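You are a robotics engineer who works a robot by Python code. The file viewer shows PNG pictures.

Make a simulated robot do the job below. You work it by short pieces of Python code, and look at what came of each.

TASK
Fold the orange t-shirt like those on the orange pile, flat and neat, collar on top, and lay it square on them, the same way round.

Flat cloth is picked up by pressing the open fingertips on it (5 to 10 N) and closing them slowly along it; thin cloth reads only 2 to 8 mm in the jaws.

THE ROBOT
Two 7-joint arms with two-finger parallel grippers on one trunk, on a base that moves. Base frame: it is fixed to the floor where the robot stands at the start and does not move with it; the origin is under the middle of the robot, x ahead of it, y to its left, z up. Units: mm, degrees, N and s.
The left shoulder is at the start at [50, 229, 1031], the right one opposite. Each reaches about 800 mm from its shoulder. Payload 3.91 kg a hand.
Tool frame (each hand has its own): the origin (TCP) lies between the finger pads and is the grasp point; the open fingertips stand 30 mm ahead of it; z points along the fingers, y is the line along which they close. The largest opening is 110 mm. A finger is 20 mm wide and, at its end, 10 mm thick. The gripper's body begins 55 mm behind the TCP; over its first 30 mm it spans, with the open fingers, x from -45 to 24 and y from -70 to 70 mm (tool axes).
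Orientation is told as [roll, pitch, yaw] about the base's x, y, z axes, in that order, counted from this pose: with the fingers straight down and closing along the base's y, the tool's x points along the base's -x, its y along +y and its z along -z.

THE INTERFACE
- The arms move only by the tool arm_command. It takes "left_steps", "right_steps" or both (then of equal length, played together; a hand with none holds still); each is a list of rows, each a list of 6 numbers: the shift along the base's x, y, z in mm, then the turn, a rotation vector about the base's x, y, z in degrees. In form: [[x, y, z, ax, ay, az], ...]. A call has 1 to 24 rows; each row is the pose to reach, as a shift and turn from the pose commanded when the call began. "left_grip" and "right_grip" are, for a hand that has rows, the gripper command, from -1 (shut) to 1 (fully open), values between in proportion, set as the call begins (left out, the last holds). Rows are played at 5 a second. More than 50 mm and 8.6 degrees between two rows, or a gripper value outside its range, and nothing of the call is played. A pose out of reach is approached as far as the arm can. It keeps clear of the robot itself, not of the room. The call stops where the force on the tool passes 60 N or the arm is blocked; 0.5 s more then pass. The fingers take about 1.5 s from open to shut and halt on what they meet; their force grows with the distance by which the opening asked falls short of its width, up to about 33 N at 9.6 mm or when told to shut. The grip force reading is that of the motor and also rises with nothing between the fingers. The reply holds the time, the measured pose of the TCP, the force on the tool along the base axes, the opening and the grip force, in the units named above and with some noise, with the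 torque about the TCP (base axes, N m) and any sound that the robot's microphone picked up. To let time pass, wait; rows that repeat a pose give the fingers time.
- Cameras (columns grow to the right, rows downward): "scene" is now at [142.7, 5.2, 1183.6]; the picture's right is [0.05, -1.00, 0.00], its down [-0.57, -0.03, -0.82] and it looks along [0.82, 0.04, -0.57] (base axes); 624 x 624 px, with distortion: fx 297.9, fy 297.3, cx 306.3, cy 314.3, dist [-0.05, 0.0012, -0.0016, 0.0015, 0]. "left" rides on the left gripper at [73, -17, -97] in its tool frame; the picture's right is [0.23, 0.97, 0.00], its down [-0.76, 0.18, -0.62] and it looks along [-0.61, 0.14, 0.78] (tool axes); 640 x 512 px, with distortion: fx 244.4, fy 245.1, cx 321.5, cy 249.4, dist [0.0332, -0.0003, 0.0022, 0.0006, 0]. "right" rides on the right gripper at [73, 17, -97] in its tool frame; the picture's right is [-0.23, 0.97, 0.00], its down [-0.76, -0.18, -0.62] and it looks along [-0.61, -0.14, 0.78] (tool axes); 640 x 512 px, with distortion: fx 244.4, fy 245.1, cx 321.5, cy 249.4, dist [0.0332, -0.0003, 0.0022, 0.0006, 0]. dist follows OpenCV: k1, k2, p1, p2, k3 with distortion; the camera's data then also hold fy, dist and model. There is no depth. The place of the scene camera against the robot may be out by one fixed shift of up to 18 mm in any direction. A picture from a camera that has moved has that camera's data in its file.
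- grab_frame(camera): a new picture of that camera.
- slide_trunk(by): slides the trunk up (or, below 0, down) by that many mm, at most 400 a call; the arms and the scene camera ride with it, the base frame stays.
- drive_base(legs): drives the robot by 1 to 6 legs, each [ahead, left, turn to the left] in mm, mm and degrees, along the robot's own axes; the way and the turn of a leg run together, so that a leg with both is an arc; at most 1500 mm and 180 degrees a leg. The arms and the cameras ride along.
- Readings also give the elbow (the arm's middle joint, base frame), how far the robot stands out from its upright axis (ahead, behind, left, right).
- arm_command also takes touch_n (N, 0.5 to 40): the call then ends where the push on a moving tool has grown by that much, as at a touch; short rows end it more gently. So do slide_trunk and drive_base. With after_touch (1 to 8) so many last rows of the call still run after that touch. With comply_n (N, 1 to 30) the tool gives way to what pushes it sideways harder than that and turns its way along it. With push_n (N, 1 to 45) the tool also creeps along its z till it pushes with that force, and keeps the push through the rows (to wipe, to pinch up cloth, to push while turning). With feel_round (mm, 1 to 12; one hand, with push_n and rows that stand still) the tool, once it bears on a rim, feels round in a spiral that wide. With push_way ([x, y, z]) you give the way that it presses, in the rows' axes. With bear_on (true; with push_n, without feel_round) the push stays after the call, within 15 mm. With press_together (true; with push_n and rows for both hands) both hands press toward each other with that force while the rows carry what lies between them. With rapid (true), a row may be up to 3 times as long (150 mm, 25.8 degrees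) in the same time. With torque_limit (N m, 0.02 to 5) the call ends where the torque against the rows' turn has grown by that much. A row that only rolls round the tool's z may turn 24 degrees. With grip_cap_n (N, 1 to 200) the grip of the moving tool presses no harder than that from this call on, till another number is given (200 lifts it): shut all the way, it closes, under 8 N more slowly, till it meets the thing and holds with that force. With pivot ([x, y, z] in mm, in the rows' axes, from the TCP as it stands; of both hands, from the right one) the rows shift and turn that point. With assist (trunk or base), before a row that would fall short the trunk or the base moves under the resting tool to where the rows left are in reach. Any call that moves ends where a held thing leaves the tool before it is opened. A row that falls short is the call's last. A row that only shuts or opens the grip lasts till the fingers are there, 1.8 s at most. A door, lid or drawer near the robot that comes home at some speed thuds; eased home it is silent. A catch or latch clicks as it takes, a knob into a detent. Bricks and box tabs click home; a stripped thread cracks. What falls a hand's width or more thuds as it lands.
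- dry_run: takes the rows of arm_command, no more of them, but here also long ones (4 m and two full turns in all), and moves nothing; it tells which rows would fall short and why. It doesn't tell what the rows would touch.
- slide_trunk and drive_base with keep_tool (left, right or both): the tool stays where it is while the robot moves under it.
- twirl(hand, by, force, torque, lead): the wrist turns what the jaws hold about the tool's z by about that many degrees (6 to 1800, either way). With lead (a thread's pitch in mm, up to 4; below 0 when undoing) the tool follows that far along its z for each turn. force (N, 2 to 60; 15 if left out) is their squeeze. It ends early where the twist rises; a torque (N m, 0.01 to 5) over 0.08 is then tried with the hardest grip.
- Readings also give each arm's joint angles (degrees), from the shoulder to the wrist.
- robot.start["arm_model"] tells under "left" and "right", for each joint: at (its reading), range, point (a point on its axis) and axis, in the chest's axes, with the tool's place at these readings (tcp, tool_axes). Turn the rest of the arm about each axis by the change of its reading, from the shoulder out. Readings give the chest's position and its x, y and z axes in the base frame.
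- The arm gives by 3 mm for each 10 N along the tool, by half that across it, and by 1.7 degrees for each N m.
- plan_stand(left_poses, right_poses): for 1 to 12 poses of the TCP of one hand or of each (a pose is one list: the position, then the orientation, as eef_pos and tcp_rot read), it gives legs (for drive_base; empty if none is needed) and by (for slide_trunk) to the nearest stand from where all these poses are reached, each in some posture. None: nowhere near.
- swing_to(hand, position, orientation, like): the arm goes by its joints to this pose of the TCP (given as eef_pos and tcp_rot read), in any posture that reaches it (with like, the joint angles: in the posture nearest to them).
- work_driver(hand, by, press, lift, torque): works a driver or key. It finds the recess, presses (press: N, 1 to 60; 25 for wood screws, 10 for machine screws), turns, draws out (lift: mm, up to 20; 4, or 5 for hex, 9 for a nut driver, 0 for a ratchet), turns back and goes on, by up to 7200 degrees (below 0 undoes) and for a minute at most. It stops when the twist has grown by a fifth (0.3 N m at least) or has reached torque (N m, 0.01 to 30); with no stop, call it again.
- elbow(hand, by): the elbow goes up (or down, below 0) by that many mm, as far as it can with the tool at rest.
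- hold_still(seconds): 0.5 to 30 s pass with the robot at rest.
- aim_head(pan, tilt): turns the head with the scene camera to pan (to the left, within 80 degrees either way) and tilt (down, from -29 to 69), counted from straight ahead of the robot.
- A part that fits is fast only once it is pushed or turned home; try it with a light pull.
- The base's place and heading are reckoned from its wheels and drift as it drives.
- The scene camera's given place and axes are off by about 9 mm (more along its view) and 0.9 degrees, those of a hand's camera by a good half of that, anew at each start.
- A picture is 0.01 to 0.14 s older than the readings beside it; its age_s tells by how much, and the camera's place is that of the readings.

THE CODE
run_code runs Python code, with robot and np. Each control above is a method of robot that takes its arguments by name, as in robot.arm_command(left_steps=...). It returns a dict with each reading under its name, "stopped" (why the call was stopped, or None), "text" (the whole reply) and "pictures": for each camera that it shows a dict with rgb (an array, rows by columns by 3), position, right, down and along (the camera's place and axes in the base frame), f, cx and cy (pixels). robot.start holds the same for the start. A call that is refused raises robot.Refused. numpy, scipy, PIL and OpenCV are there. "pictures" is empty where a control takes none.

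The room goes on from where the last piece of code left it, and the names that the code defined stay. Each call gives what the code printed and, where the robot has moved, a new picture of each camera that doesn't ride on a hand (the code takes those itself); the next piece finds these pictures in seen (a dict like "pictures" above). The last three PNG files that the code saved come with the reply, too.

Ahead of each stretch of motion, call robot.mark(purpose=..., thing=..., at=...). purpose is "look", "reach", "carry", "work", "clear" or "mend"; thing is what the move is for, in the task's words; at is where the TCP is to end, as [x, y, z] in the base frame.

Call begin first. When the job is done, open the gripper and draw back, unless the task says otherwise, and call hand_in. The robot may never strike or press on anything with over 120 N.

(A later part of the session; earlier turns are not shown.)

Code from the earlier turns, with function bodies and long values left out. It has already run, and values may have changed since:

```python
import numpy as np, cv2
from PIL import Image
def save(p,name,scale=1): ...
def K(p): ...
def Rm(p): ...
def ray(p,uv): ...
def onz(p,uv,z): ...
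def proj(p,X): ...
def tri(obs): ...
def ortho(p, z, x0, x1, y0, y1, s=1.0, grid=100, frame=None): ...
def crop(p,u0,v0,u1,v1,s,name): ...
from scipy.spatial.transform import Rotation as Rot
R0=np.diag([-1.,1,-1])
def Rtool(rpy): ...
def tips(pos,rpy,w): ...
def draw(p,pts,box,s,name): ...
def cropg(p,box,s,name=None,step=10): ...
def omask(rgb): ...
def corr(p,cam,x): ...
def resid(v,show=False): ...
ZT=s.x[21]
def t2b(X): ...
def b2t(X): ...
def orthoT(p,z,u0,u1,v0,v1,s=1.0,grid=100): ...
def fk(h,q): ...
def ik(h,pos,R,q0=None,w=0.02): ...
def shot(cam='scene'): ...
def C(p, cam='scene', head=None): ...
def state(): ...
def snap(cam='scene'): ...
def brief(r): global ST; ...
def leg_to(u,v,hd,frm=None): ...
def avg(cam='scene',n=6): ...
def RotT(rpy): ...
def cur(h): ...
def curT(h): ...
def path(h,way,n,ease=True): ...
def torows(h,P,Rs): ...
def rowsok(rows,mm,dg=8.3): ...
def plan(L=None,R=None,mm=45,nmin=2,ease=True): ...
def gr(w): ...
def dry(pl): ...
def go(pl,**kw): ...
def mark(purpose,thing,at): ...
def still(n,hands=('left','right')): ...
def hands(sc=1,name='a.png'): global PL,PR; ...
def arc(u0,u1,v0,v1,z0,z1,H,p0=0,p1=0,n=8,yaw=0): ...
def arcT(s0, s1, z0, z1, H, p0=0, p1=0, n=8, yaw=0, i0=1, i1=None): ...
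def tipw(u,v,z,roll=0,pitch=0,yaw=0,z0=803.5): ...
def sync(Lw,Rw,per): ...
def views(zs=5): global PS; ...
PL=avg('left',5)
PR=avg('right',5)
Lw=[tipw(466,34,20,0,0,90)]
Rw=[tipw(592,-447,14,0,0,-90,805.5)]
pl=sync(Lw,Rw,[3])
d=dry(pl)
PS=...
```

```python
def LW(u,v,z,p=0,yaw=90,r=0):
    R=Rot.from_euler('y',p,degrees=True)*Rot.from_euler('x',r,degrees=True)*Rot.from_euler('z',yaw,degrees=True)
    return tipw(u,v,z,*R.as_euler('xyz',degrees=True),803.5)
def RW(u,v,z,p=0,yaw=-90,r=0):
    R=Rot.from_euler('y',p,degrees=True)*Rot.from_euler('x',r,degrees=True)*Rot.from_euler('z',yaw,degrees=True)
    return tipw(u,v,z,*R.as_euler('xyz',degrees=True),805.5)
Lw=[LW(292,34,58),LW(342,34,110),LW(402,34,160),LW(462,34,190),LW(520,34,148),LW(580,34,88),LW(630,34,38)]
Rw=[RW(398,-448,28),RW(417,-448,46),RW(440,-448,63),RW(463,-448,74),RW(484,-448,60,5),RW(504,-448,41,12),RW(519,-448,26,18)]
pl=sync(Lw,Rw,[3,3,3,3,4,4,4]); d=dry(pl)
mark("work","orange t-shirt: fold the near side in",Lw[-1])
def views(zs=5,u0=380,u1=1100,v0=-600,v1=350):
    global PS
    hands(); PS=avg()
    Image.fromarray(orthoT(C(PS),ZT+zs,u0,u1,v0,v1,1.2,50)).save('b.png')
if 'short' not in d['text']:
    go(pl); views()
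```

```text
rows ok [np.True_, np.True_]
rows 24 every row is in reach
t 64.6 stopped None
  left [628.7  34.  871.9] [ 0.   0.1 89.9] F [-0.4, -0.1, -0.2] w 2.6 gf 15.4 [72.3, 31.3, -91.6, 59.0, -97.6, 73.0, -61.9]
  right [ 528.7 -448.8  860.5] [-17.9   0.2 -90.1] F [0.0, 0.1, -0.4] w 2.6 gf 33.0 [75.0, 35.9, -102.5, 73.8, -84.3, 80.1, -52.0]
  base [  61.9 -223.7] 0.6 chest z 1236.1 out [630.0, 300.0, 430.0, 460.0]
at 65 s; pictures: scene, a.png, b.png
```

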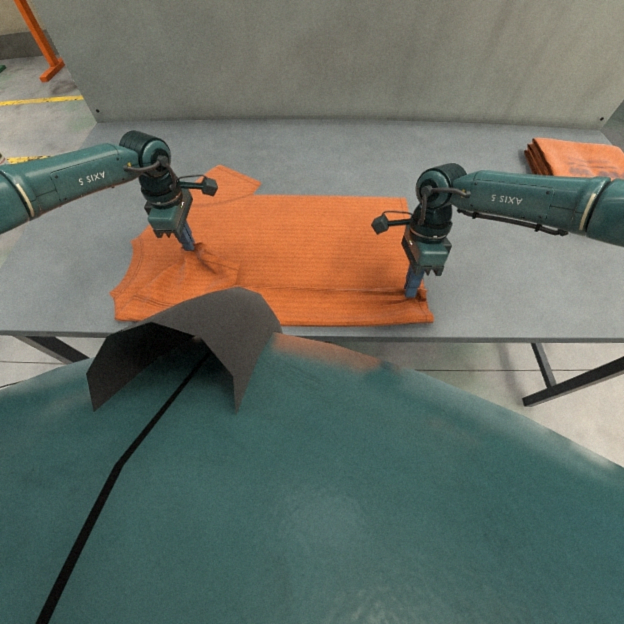

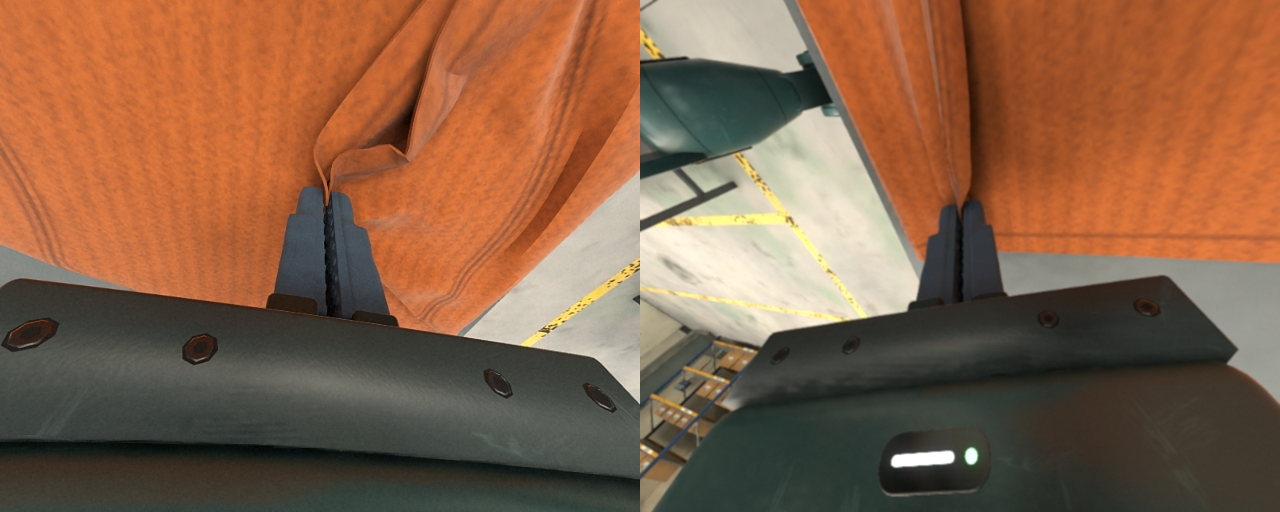

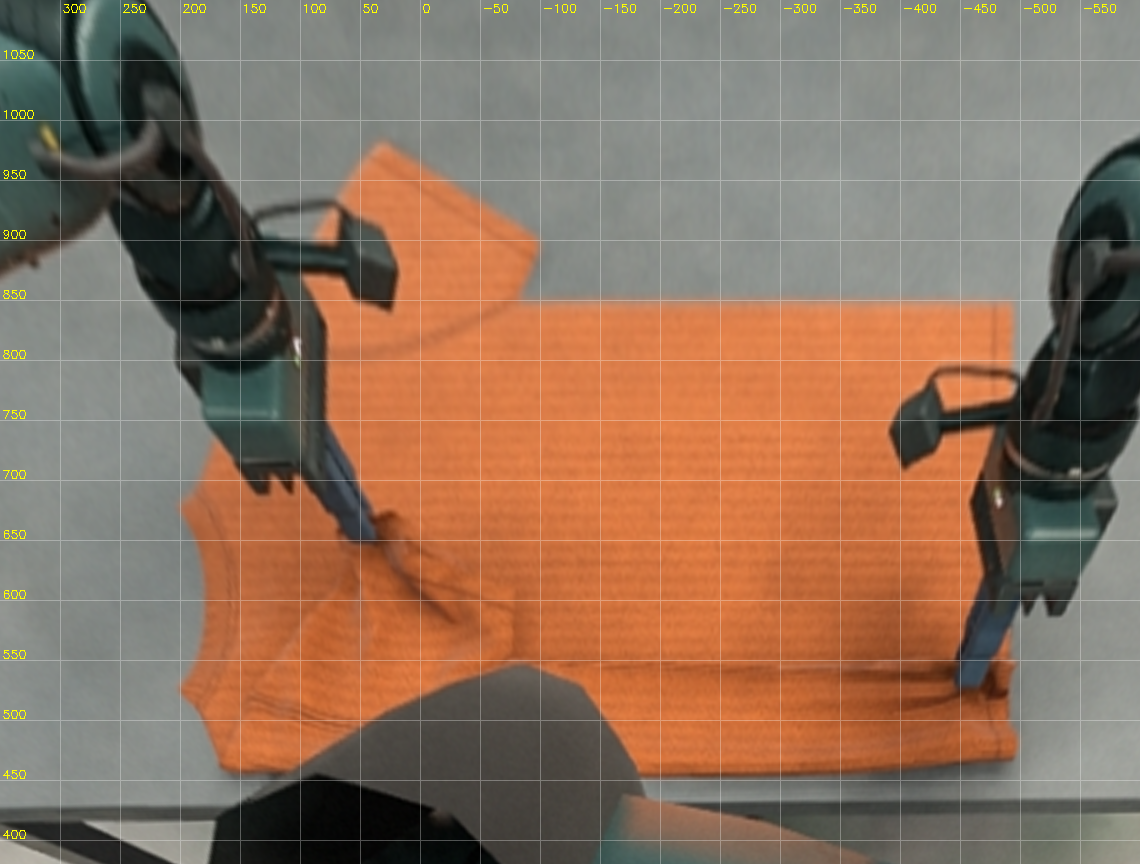

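```python
Lw=[LW(655,34,20)]; Rw=[RW(527,-448,18,22)]
pl=sync(Lw,Rw,[4]); d=dry(pl)
if 'short' not in d['text']:
    go(pl)
    mark("clear","orange t-shirt",Lw[-1])
    go(still(3),left_grip=gr(36),right_grip=gr(36)); views()
```

```text
rows ok [np.True_, np.True_]
rows 4 every row is in reach
t 66.1 stopped None
  left [655.5  33.6 853.1] [ 0.2  0.1 89.8] F [-0.1, -0.5, -0.1] w 2.6 gf 15.9 [70.9, 23.2, -90.7, 42.9, -96.0, 71.7, -70.3]
  right [ 537.9 -447.8  851.1] [-22.1  -0.2 -90.1] F [-0.3, -0.2, -0.1] w 2.6 gf 32.5 [73.5, 31.1, -102.1, 64.4, -81.5, 83.7, -56.7]
  base [  61.9 -223.7] 0.6 chest z 1236.1 out [650.0, 300.0, 390.0, 440.0]
t 67.6 stopped None
  left [655.4  33.8 853.1] [ 0.1  0.1 90.4] F [-0.1, 0.0, 0.0] w 35.6 gf 0.1 [70.9, 23.3, -90.7, 43.1, -96.0, 71.6, -69.7]
  right [ 537.8 -447.7  851.1] [-22.   -0.2 -90.1] F [-0.3, -0.3, -0.1] w 35.6 gf 0.1 [73.5, 31.1, -102.2, 64.5, -81.6, 83.6, -56.7]
  base [  61.9 -223.7] 0.6 chest z 1236.1 out [650.0, 300.0, 390.0, 440.0]
at 68 s; pictures: scene, a.png, b.png
```

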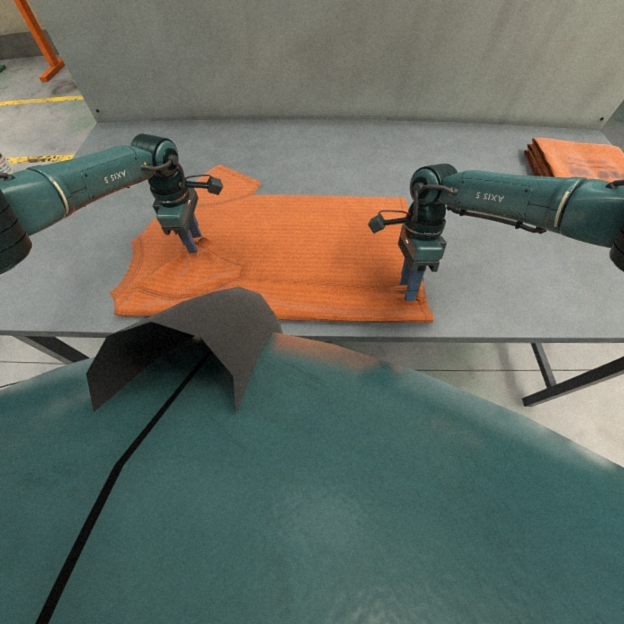

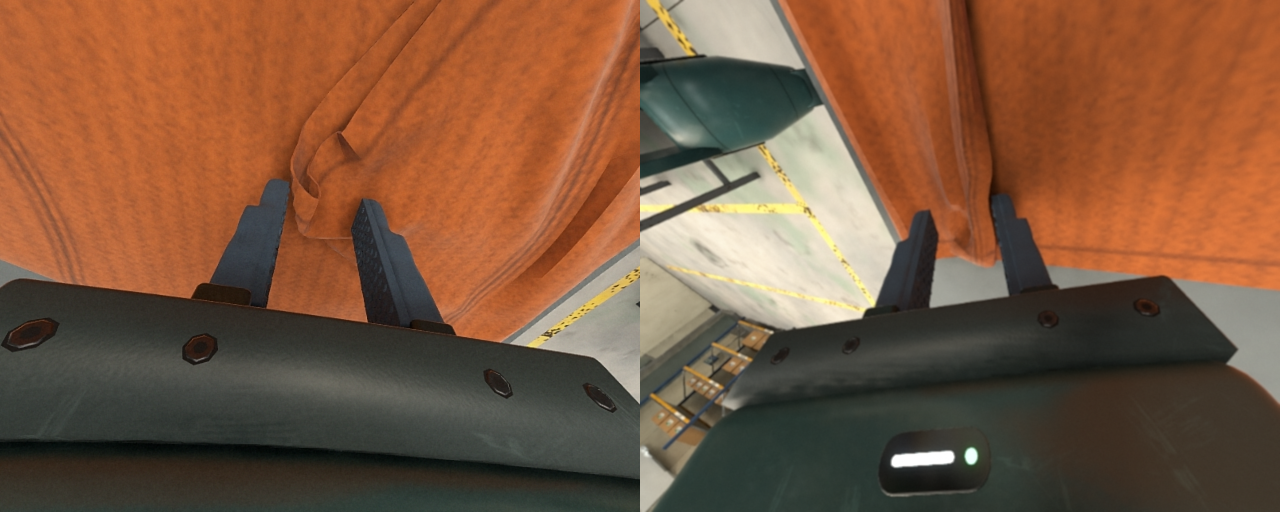

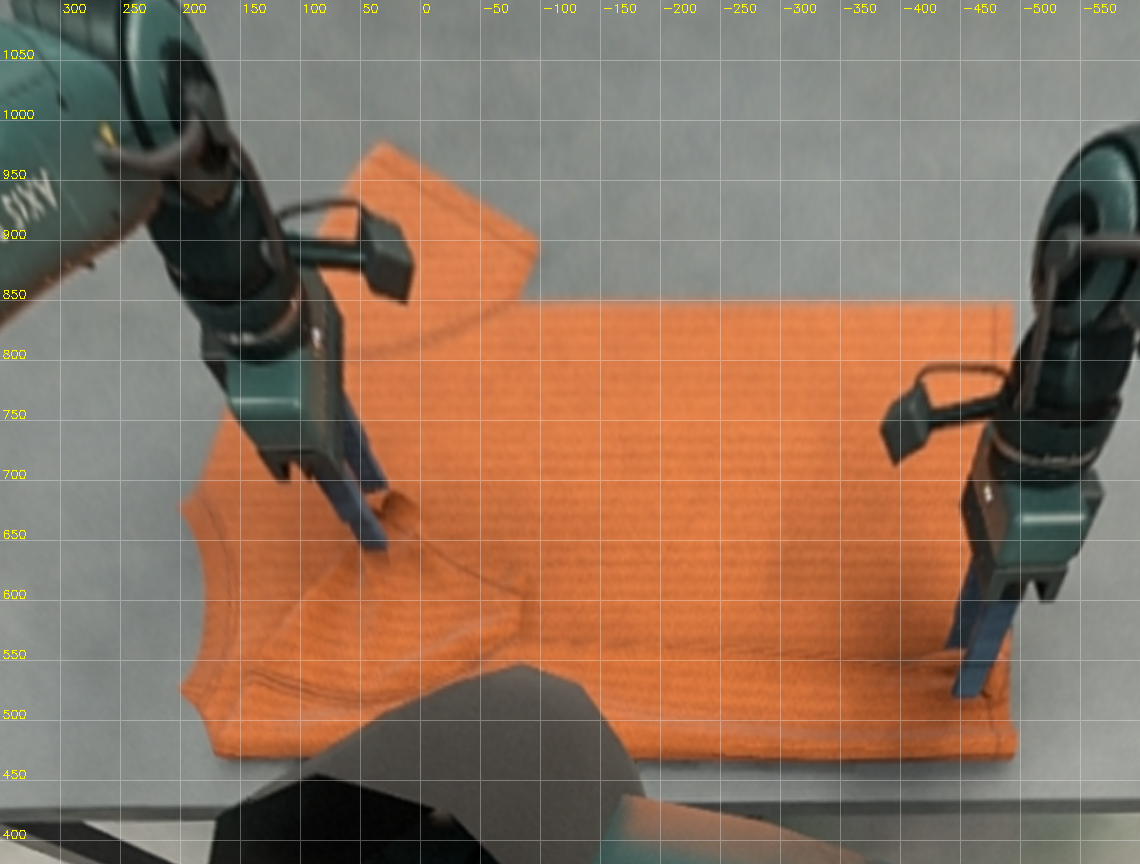

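```python
Lw=[LW(690,34,19,-8),LW(712,34,40,-12),LW(715,34,100,-10)]; Rw=[RW(562,-448,17,10),RW(590,-452,35,3),RW(610,-460,100,0)]
pl=sync(Lw,Rw,[3,2,3]); d=dry(pl)
mark("clear","orange t-shirt",Lw[-1])
if 'short' not in d['text']:
    go(pl); views()
def toB(w):
    return list(t2b(w[:3]))+list(RotT(w[3:6]).as_euler('xyz',degrees=True))
for uu in (940,955,970):
    print(uu,robot.plan_stand(left_poses=[toB(LW(uu,28,0))],right_poses=[toB(RW(838,-470,0))])['text'])
def chk(h,w,base,cz,q0=None):
    Rb=Rot.from_euler('z',base[2],degrees=True)
    p=Rb.inv().apply(np.array(w[:3])-[base[0],base[1],cz]); R=(Rb.inv()*Rot.from_euler('xyz',w[3:6],degrees=True)).as_matrix()@R0
    wr=p-190*R[:,2]; sh=np.array([50,229 if h=='left' else -229,0])
    q,e,er=ik(h,p,R,q0 if q0 is not None else ST[h+'_joint angles'])
    return round(np.linalg.norm(wr-sh)),round(e,1),q.round(0)
for base,cz in (((290,-200,-10),1130),((290,-200,-15),1180),((285,-200,-15),1160)):
    print(base,cz)
    for w in (LW(970,28,0),LW(970,28,40),LW(762,28,195),LW(660,28,110),LW(570,28,20)): print('  L',chk('left',w,base,cz))
    for w in (RW(838,-470,0),RW(762,-470,75),RW(705,-470,20,-20)): print('  R',chk('right',w,base,cz))
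```

```text
rows ok [np.True_, np.True_]
rows 8 every row is in reach
t 69.7 stopped None
  left [709.4  34.6 933.5] [-10.3   0.   89.9] F [0.2, -0.4, -0.2] w 35.6 gf 0.1 [78.3, 23.9, -89.3, 44.2, -98.3, 69.9, -69.4]
  right [ 610.3 -460.3  935.1] [  0.   -0.2 -89.7] F [0.2, 0.0, -0.5] w 35.6 gf 0.1 [84.4, 37.7, -101.6, 75.0, -90.6, 74.5, -51.6]
  base [  61.9 -223.7] 0.6 chest z 1235.3 out [700.0, 300.0, 390.0, 470.0]
940 legs: None
by: None
955 legs: None
by: None
970 legs: None
by: None
(290, -200, -10) 1130
  L (601, np.float64(0.0), array([ 79.,  25., -87.,  29., -93.,  80., -76.]))
  L (595, np.float64(0.0), array([ 83.,  28., -87.,  34., -93.,  84., -74.]))
  L (393, np.float64(0.0), array([ 97.,  64., -82., 107., -83., 102., -35.]))
  L (281, np.float64(0.0), array([ 86.,  77., -85., 133., -90.,  91., -24.]))
  L (210, np.float64(19.6), array([  51.,   80.,  -74.,  141., -108.,   82.,  -19.]))
  R (550, np.float64(0.0), array([  84.,   23., -100.,   59.,  -89.,   77.,  -63.]))
  R (465, np.float64(0.0), array([ 93.,  37., -99.,  89., -88.,  83., -49.]))
  R (346, np.float64(0.0), array([  82.,   54., -100.,  119., -120.,   67.,  -28.]))
(290, -200, -15) 1180
  L (594, np.float64(0.0), array([ 73.,  34., -87.,  35., -93.,  75., -74.]))
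  L (585, np.float64(0.0), array([ 77.,  37., -88.,  42., -93.,  79., -70.]))
  L (367, np.float64(0.0), array([ 90.,  73., -83., 114., -87.,  97., -35.]))
  L (267, np.float64(0.0), array([ 79.,  85., -89., 136., -98.,  83., -24.]))
  L (221, np.float64(14.2), array([  46.,   85.,  -85.,  141., -121.,   70.,  -14.]))
  R (581, np.float64(0.0), array([  78.,   10., -100.,   44.,  -89.,   73.,  -71.]))
  R (491, np.float64(0.0), array([  87.,   28., -101.,   81.,  -90.,   78.,  -52.]))
  R (382, np.float64(0.0), array([  77.,   45., -102.,  110., -125.,   63.,  -29.]))
(285, -200, -15) 1160
  L (594, np.float64(0.0), array([ 75.,  34., -87.,  35., -93.,  77., -74.]))
  L (586, np.float64(0.0), array([ 79.,  37., -88.,  41., -93.,  81., -71.]))
  L (375, np.float64(0.0), array([ 92.,  72., -82., 112., -85.,  99., -35.]))
  L (269, np.float64(0.0), array([ 81.,  85., -87., 135., -95.,  86., -24.]))
  L (213, np.float64(18.6), array([  46.,   86.,  -80.,  141., -115.,   73.,  -17.]))
  R (581, np.float64(0.0), array([  80.,   10., -100.,   44.,  -89.,   75.,  -71.]))
  R (493, np.float64(0.0), array([  89.,   28., -100.,   80.,  -89.,   80.,  -53.]))
  R (380, np.float64(0.0), array([  79.,   45., -101.,  111., -122.,   64.,  -30.]))
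at 70 s; pictures: scene, a.png, b.png
```

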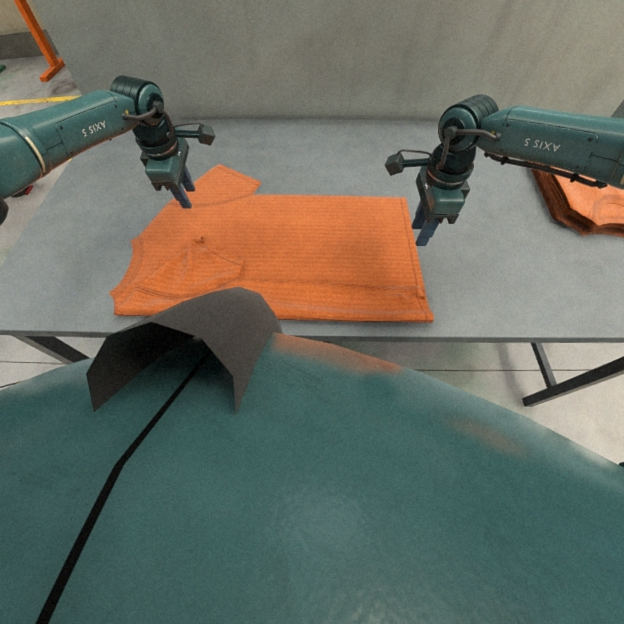

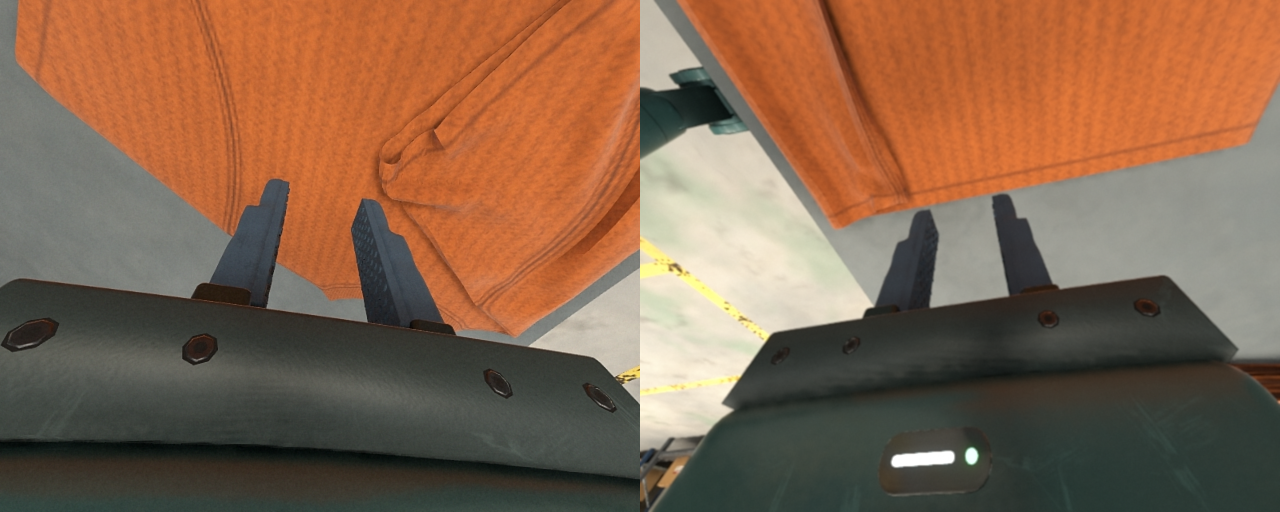

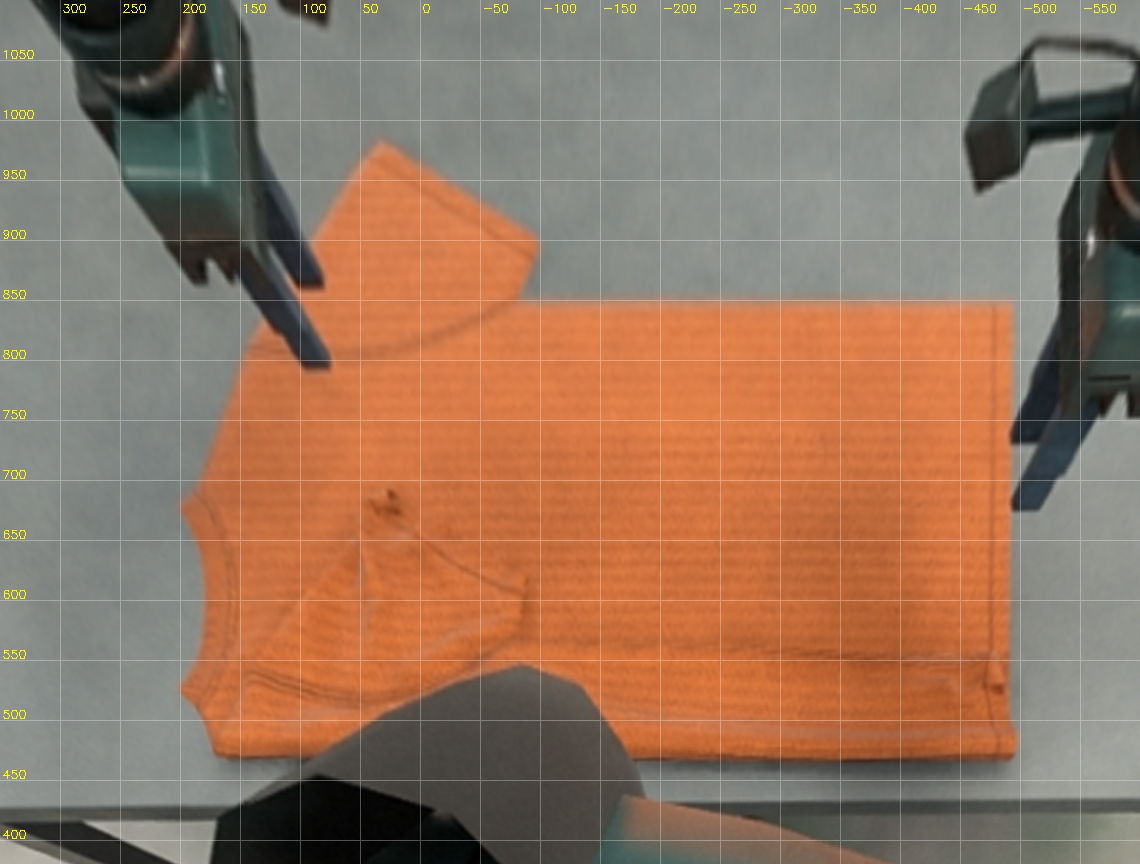

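```python
PL=avg('left',5); PR=avg('right',5); PS=avg()
cropg(PL,(330,40,640,340),3,'a.png'); cropg(PR,(20,0,340,250),3,'b.png'); cropg(PS,(100,215,450,345),4,'c.png')
for uu in (900,920,940,955,970,990):
    print(uu,robot.plan_stand(left_poses=[toB(LW(uu,28,0))])['text'].replace('\n',' '), '|', robot.plan_stand(left_poses=[toB(LW(uu,28,0))],right_poses=[toB(RW(800,-470,0))])['text'].replace('\n',' '))
```

```text
900 legs: [[150.0, 75.0, 0.0], [0.0, 0.0, -60.0]] by: -100.0 | legs: [[225.0, 0.0, 0.0]] by: -200.0
920 legs: [[150.0, 150.0, 0.0], [0.0, 0.0, -60.0]] by: -200.0 | legs: None by: None
940 legs: [[150.0, 150.0, 0.0], [0.0, 0.0, -60.0]] by: -200.0 | legs: None by: None
955 legs: [[150.0, 150.0, 0.0], [0.0, 0.0, -60.0]] by: -200.0 | legs: None by: None
970 legs: [[150.0, 150.0, 0.0], [0.0, 0.0, -60.0]] by: -200.0 | legs: None by: None
990 legs: [[150.0, 150.0, 0.0], [0.0, 0.0, -60.0]] by: -200.0 | legs: None by: None
at 70 s; pictures: scene, a.png, b.png, c.png
```

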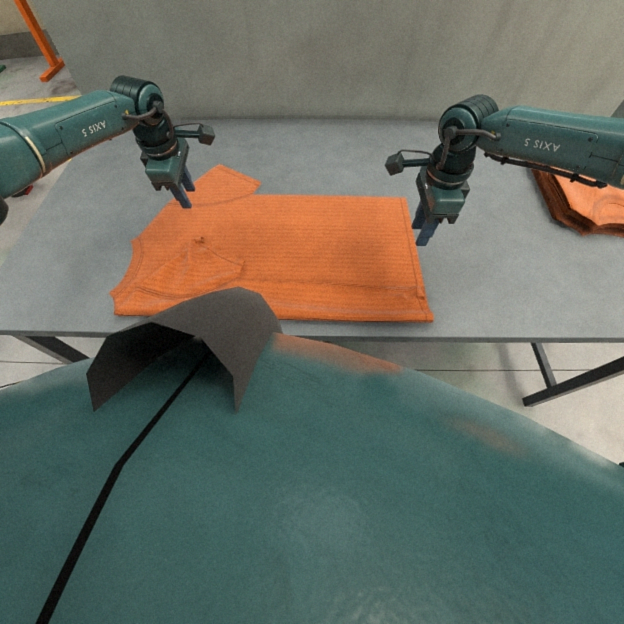

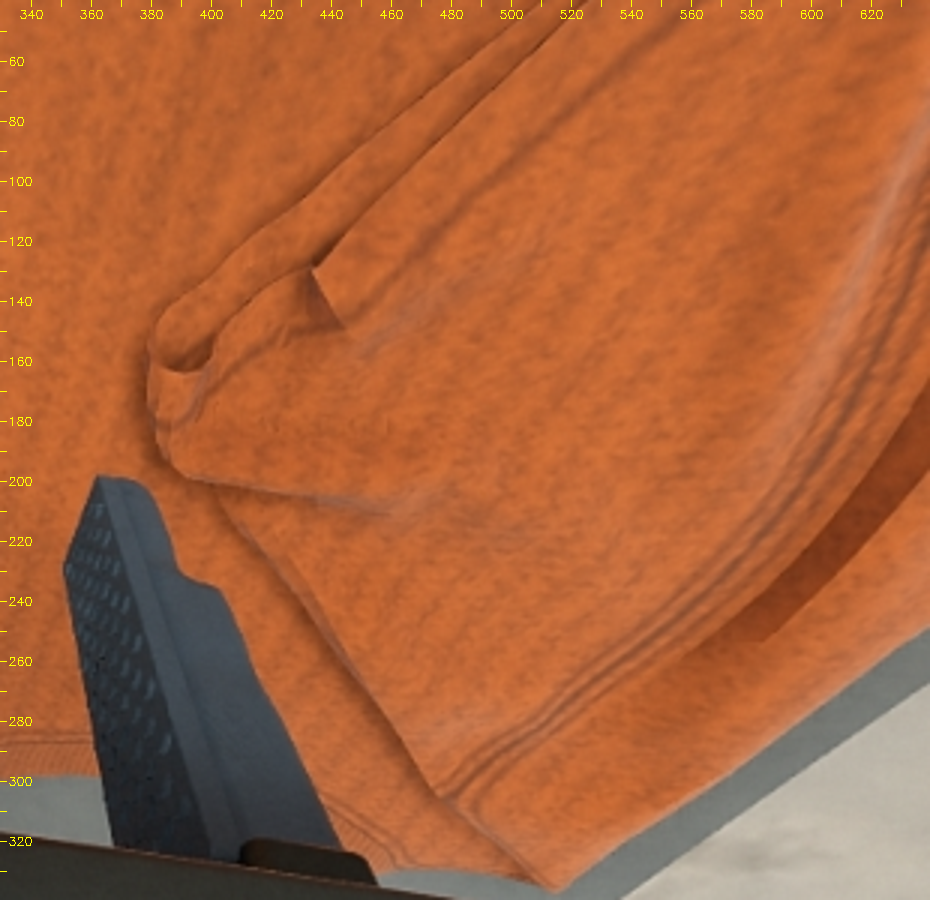

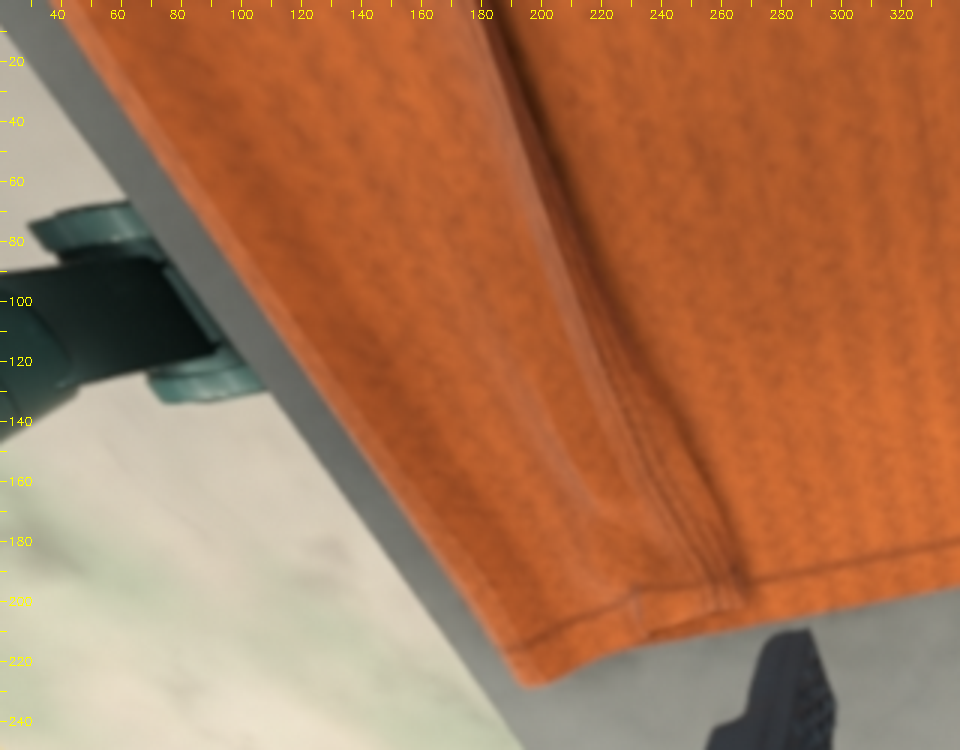

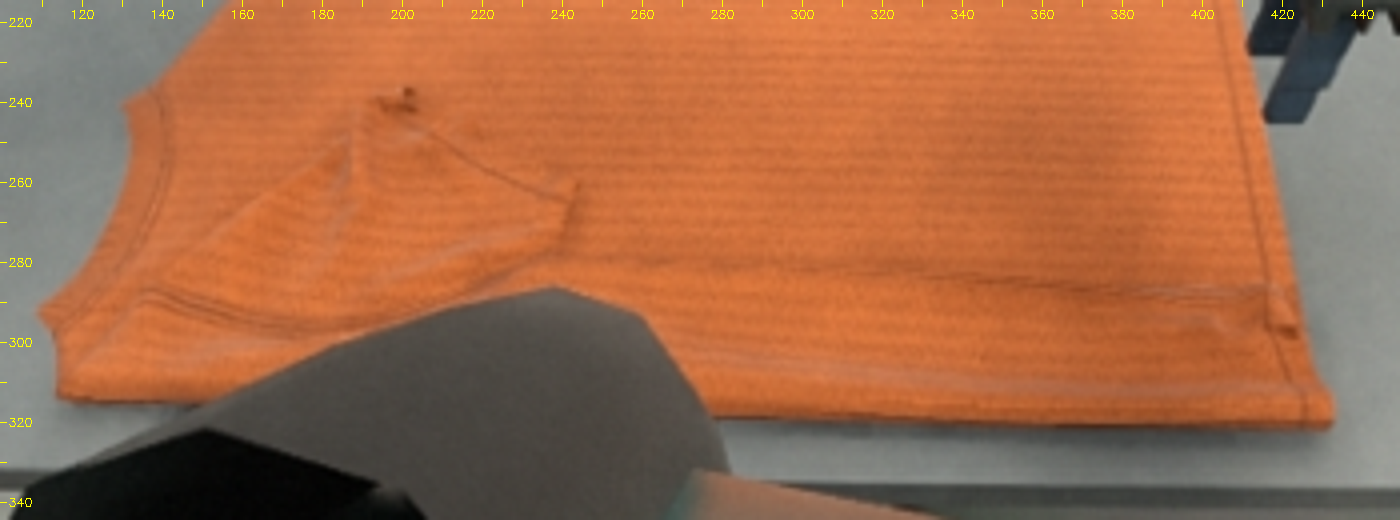

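```python
import itertools
seen_st=set()
def ask(L,R):
    kw={}
    if L: kw['left_poses']=[toB(w) for w in L]
    if R: kw['right_poses']=[toB(w) for w in R]
    r=robot.plan_stand(**kw); return r['legs'],r['by']
for ul,ur in ((880,600),(900,600),(920,600),(940,600),(960,600),(900,700),(920,700),(940,700),(960,700),(920,750),(940,750),(960,750),(910,780),(920,780)):
    print(ul,ur,ask([LW(ul,28,0)],[RW(ur,-470,0)]), ask([LW(ul,28,200)],[RW(ur,-470,200)]))
```

```text
880 600 ([[150.0, 75.0, 0.0], [0.0, 0.0, -30.0]], -200.0) ([[150.0, 75.0, 0.0], [0.0, 0.0, -30.0]], -100.0)
900 600 ([[150.0, 75.0, 0.0], [0.0, 0.0, -30.0]], -200.0) ([[150.0, 75.0, 0.0], [0.0, 0.0, -30.0]], -100.0)
920 600 ([[150.0, 75.0, 0.0], [0.0, 0.0, -30.0]], -200.0) ([[150.0, 75.0, 0.0], [0.0, 0.0, -30.0]], -100.0)
940 600 ([[150.0, 75.0, 0.0], [0.0, 0.0, -30.0]], -200.0) (None, None)
960 600 (None, None) (None, None)
900 700 ([[225.0, 0.0, 0.0]], -200.0) ([[225.0, 0.0, 0.0]], -100.0)
920 700 ([[150.0, 0.0, 0.0], [0.0, 0.0, -30.0]], -200.0) ([[150.0, 0.0, 0.0], [0.0, 0.0, -30.0]], -100.0)
940 700 ([[150.0, 0.0, 0.0], [0.0, 0.0, -30.0]], -200.0) (None, None)
960 700 (None, None) (None, None)
920 750 (None, None) (None, None)
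940 750 (None, None) (None, None)
960 750 (None, None) (None, None)
910 780 ([[225.0, 0.0, 0.0]], -200.0) (None, None)
920 780 (None, None) (None, None)
at 70 s; pictures: scene
```

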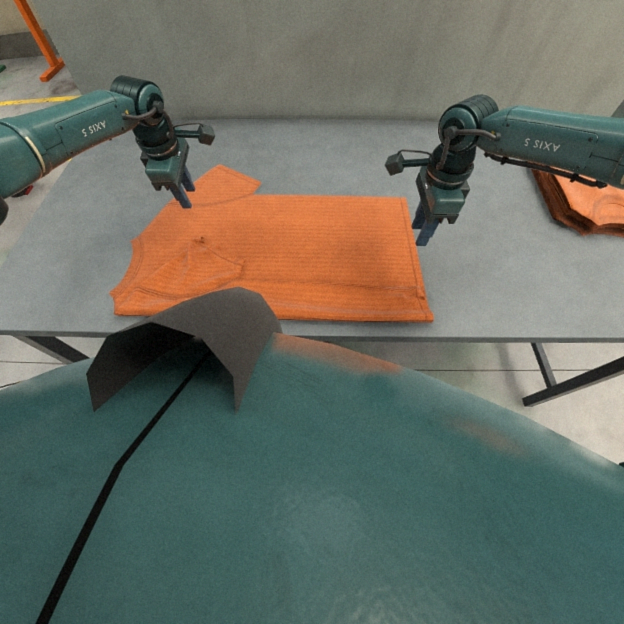

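```python
mark("reach","orange t-shirt: far sleeve and far hem corner",(964,25,833))
r=robot.slide_trunk(by=-110,keep_tool="both"); brief(r)
lg=leg_to(283,-235,-6); print(lg)
r=robot.drive_base(legs=[lg]); brief(r); print(r['text'][-300:])
views(2)
Image.fromarray(np.hstack([orthoT(C(PL,'left'),ZT+2,800,1080,-140,140,2.2,20),orthoT(C(PR,'right'),ZT+2,680,960,-600,-320,2.2,20)])).save('c.png')
```

```text
t 72.0 stopped None
  left [709.6  34.3 933.7] [-10.3   0.   89.9] F [0.2, -0.2, -0.1] w 35.6 gf 0.1 [89.2, 26.9, -89.4, 50.3, -94.7, 80.2, -67.2]
  right [ 610.1 -460.1  935.5] [ -0.1  -0.1 -89.7] F [-0.1, -0.1, -0.4] w 35.6 gf 0.1 [95.3, 39.9, -98.6, 79.0, -85.0, 85.8, -51.0]
  base [  61.9 -223.7] 0.6 chest z 1126.5 out [700.0, 300.0, 410.0, 480.0]
[221.5141244208754, -0.8648683982501735, -6.577048632481718]
t 73.9 stopped None
  left [952.3 -55.2 933. ] [-10.3  -0.1  83.1] F [-0.1, -0.2, -0.2] w 35.6 gf 0.1 [89.1, 26.9, -89.4, 50.2, -94.7, 80.2, -67.2]
  right [ 795.  -533.9  935.2] [ -0.1  -0.1 -96.4] F [-0.3, -0.2, -0.3] w 35.6 gf 0.1 [95.3, 39.9, -98.7, 78.9, -85.1, 85.7, -51.0]
  base [ 275.6 -236.9] -5.9 chest z 1126.5 out [700.0, 300.0, 410.0, 480.0]
 -527.1, 1146.2]
trunk travel left (down, up): [-346.0, 157.0]
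robot x, y, heading: [325.1, -162.5, 8.2]
stands out: [700.0, 300.0, 410.0, 480.0]
chest position: [326.2, -161.4, 1126.5]
chest axes: [[0.9899, 0.1417, -0.0002], [-0.1417, 0.9899, 0.0001], [0.0003, 0.0, 1.0]]
head pan, tilt: [0.0, 61.9]
at 74 s; pictures: scene, a.png, b.png, c.png
```

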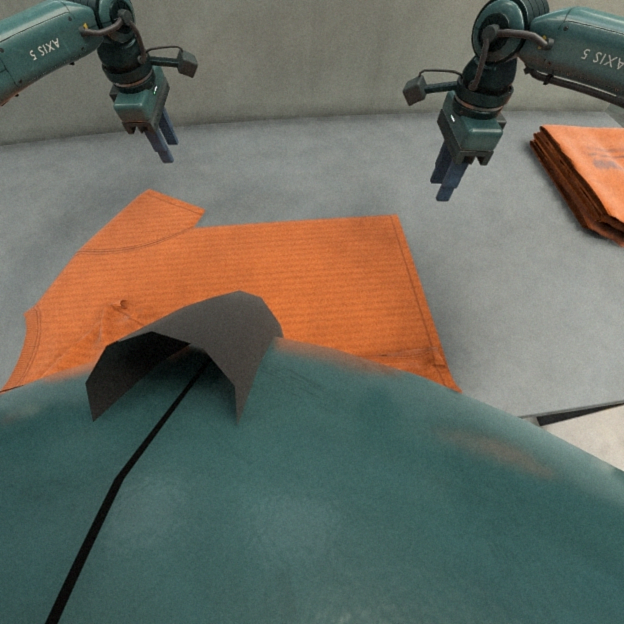

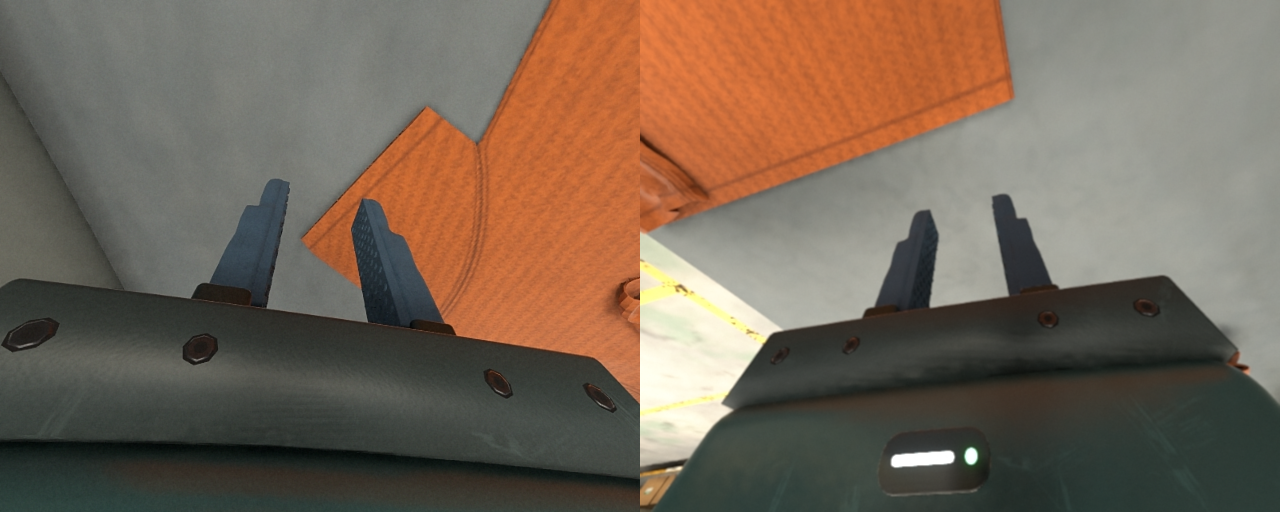

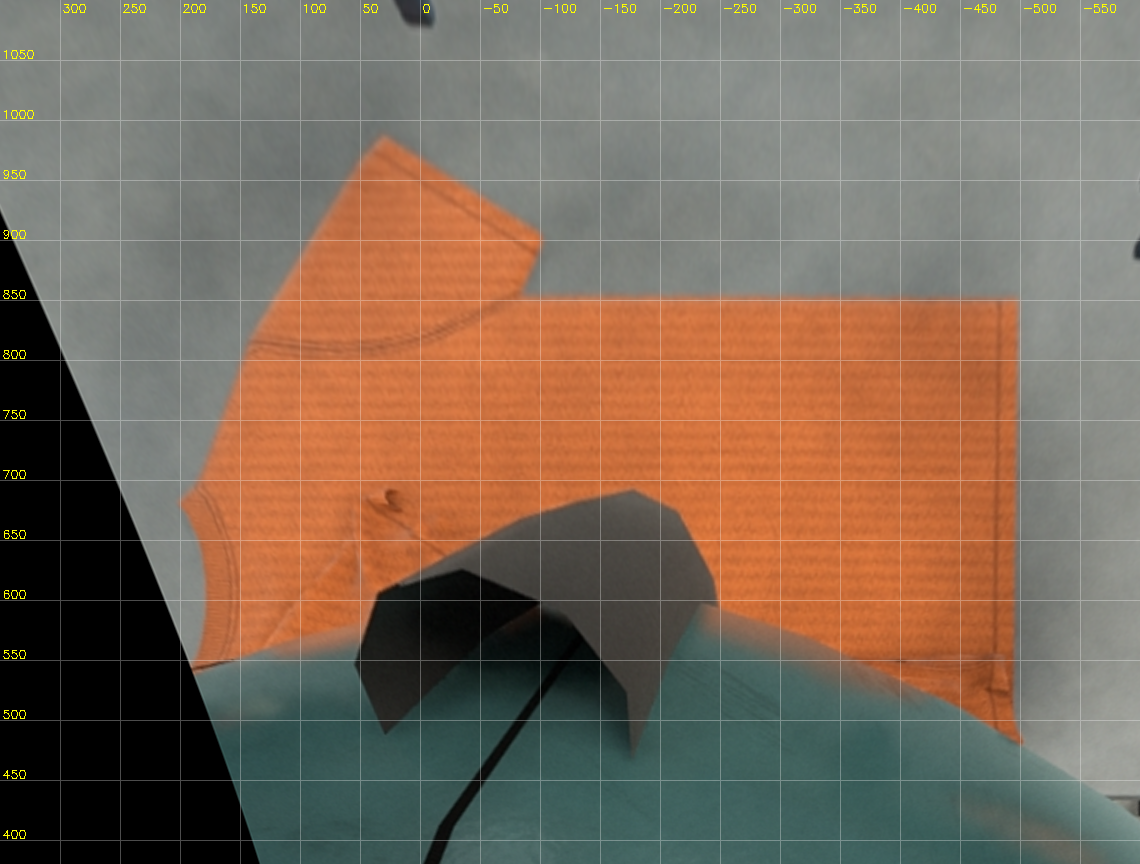

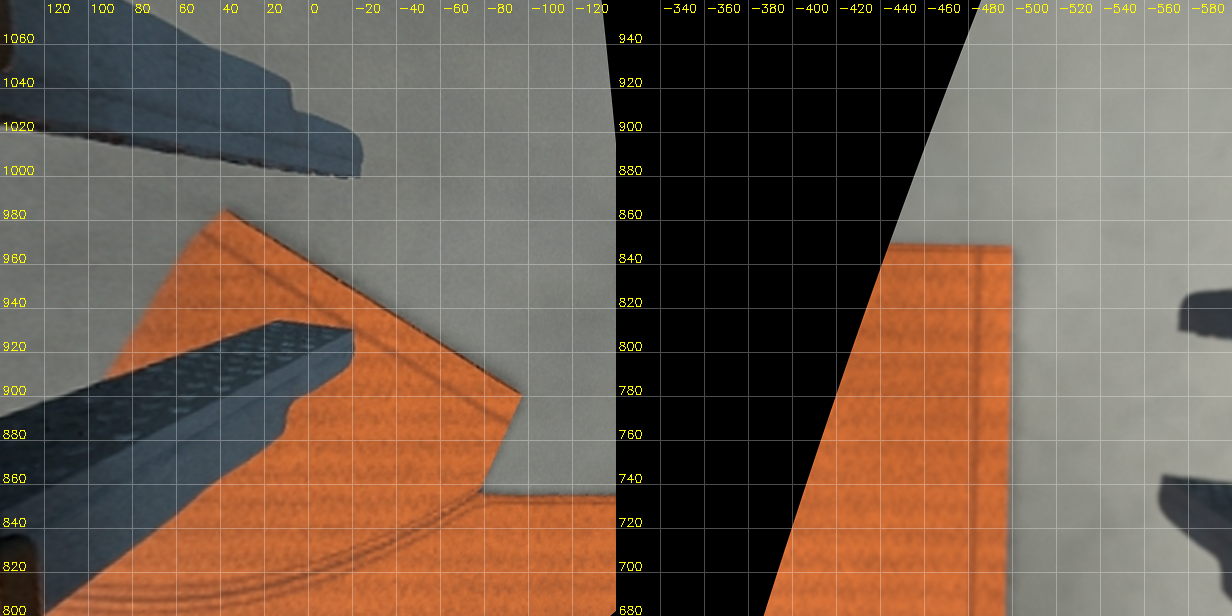

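```python
for tilt in (8,11,14,17):
    Lw=[tipw(963,10,50,0,-tilt,66),tipw(967.4,31.5,22,0,-tilt,58),tipw(967.4,31.5,-1+10*np.sin(np.radians(tilt)),0,-tilt,58)]
    Rw=[RW(825,-497,50),RW(838,-481,22),RW(838,-481,0)]
    print(tilt); d=dry(sync(Lw,Rw,[4,3,2]))
    if 'short' not in d['text']: break
TILT=tilt
if 'short' not in d['text']:
    go(sync(Lw[:2],Rw[:2],[4,3])); hands()
    Image.fromarray(np.hstack([orthoT(C(PL,'left'),ZT+2,880,1040,-50,110,3.8,20),orthoT(C(PR,'right'),ZT+2,760,920,-560,-400,3.8,20)])).save('c.png')
```

```text
8
rows ok [np.True_, np.True_]
rows 9 every row is in reach
rows ok [np.True_, np.True_]
t 76.5 stopped None
  left [964.6  28.3 855.1] [ 0.1 -7.9 58.1] F [-0.3, -0.2, 0.3] w 35.6 gf 0.1 [82.6, 18.7, -92.7, 22.3, -95.4, 78.8, -111.1]
  right [ 836.8 -481.   857.9] [  0.   -0.1 -89.9] F [-0.2, -0.1, -0.1] w 35.6 gf 0.0 [86.6, 26.2, -99.6, 63.7, -87.9, 78.8, -58.4]
  base [ 275.8 -238.4] -5.9 chest z 1126.5 out [710.0, 300.0, 370.0, 410.0]
at 77 s; pictures: scene, a.png, c.png
```

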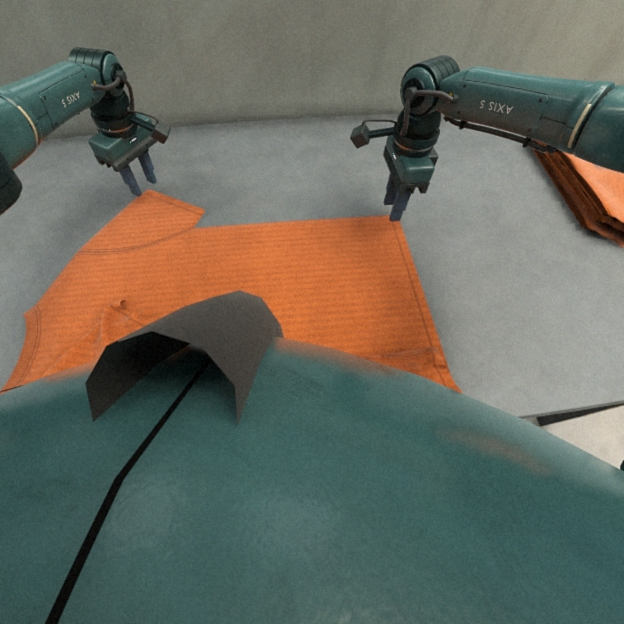

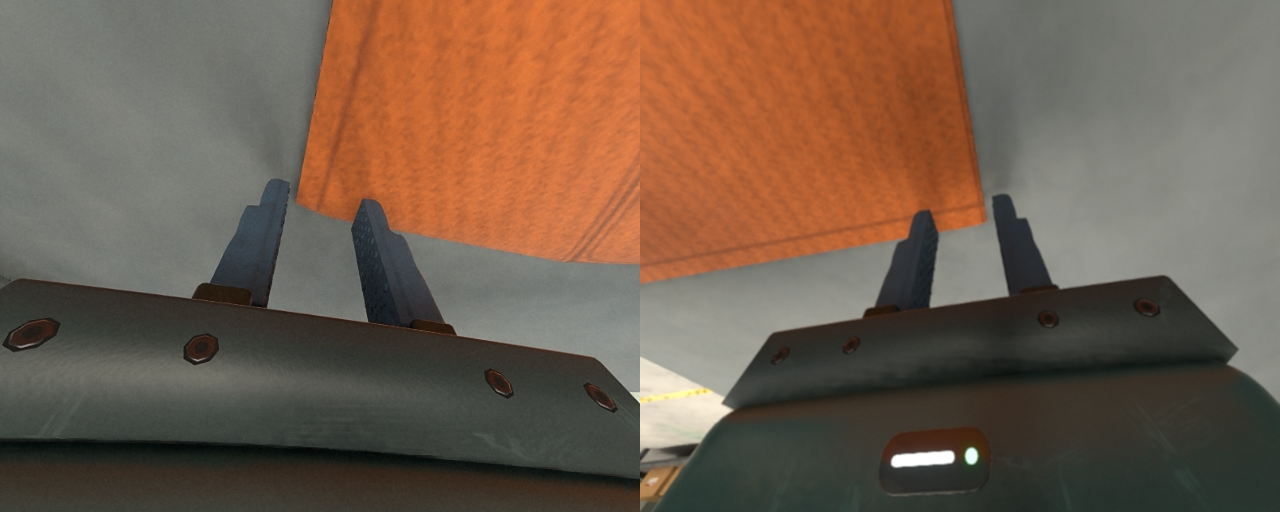

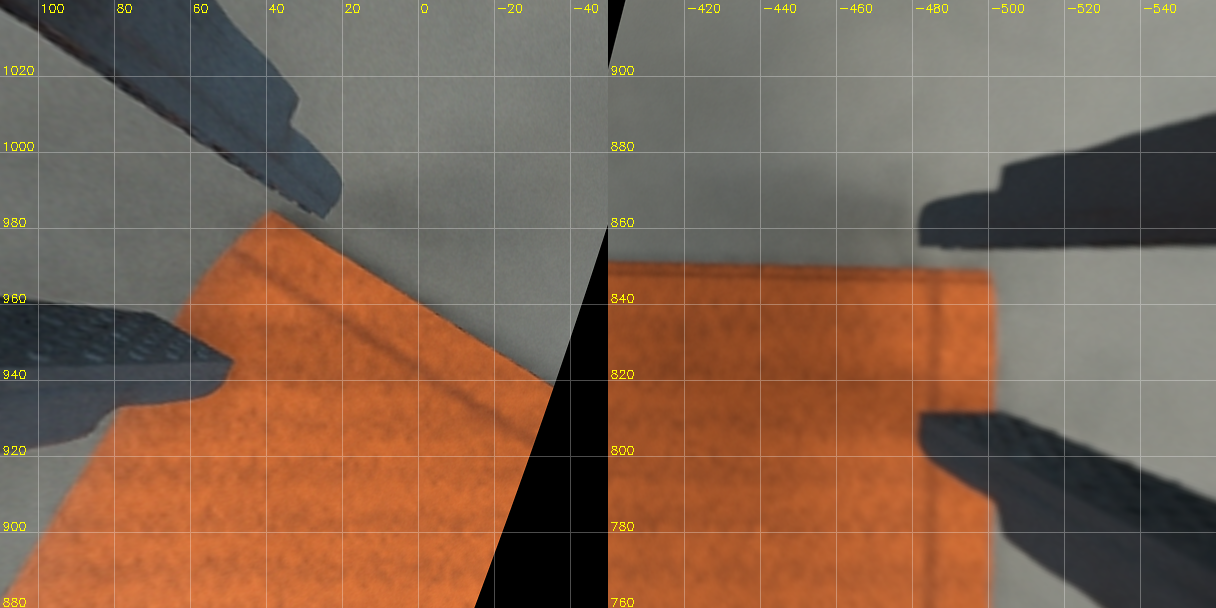

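```python
go(sync([tipw(967.4,31.8,7,0,-TILT,58)],[RW(837,-484,5)],[2]))
go(still(5),push_n=7)
go(still(5),push_n=7,left_grip=-1,right_grip=-1); views(2)
```

```text
rows ok [np.True_, np.True_]
t 77.3 stopped None
  left [964.9  28.4 840.3] [ 0.1 -7.8 58.1] F [-0.3, -0.1, 0.0] w 35.6 gf 0.0 [81.1, 16.8, -92.5, 18.4, -95.2, 77.3, -112.9]
  right [ 837.  -483.1  839.8] [ -0.1  -0.1 -90. ] F [-0.1, -0.2, 0.0] w 35.6 gf 0.1 [84.8, 25.8, -100.0, 62.4, -88.5, 77.1, -59.1]
  base [ 275.8 -238.4] -5.9 chest z 1126.6 out [710.0, 300.0, 370.0, 410.0]
t 78.6 stopped None
  left [965.3  28.3 835.6] [ 0.2 -7.7 58. ] F [-1.2, -1.2, 6.4] w 36.0 gf 0.8 [80.3, 13.0, -92.0, 10.6, -94.7, 76.6, -117.0]
  right [ 836.6 -483.5  837.1] [ -0.1  -0.1 -90. ] F [0.0, 0.3, 7.2] w 35.6 gf 0.0 [84.4, 25.5, -100.0, 61.8, -88.6, 76.9, -59.4]
  base [ 275.8 -238.4] -5.9 chest z 1126.3 out [710.0, 300.0, 370.0, 410.0]
t 80.3 stopped None
  left [965.1  29.4 835.8] [-0.2 -8.1 58.1] F [-0.5, 0.5, 7.8] w 2.6 gf 33.0 [80.4, 15.6, -92.4, 15.9, -95.2, 76.3, -114.2]
  right [ 836.  -483.3  837. ] [ -0.1  -0.1 -90. ] F [-1.7, -0.4, 6.1] w 4.3 gf 32.9 [84.4, 25.6, -100.0, 61.9, -88.6, 76.9, -59.3]
  base [ 275.8 -238.4] -5.9 chest z 1126.3 out [710.0, 300.0, 370.0, 410.0]
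at 81 s; pictures: scene, a.png, b.png
```

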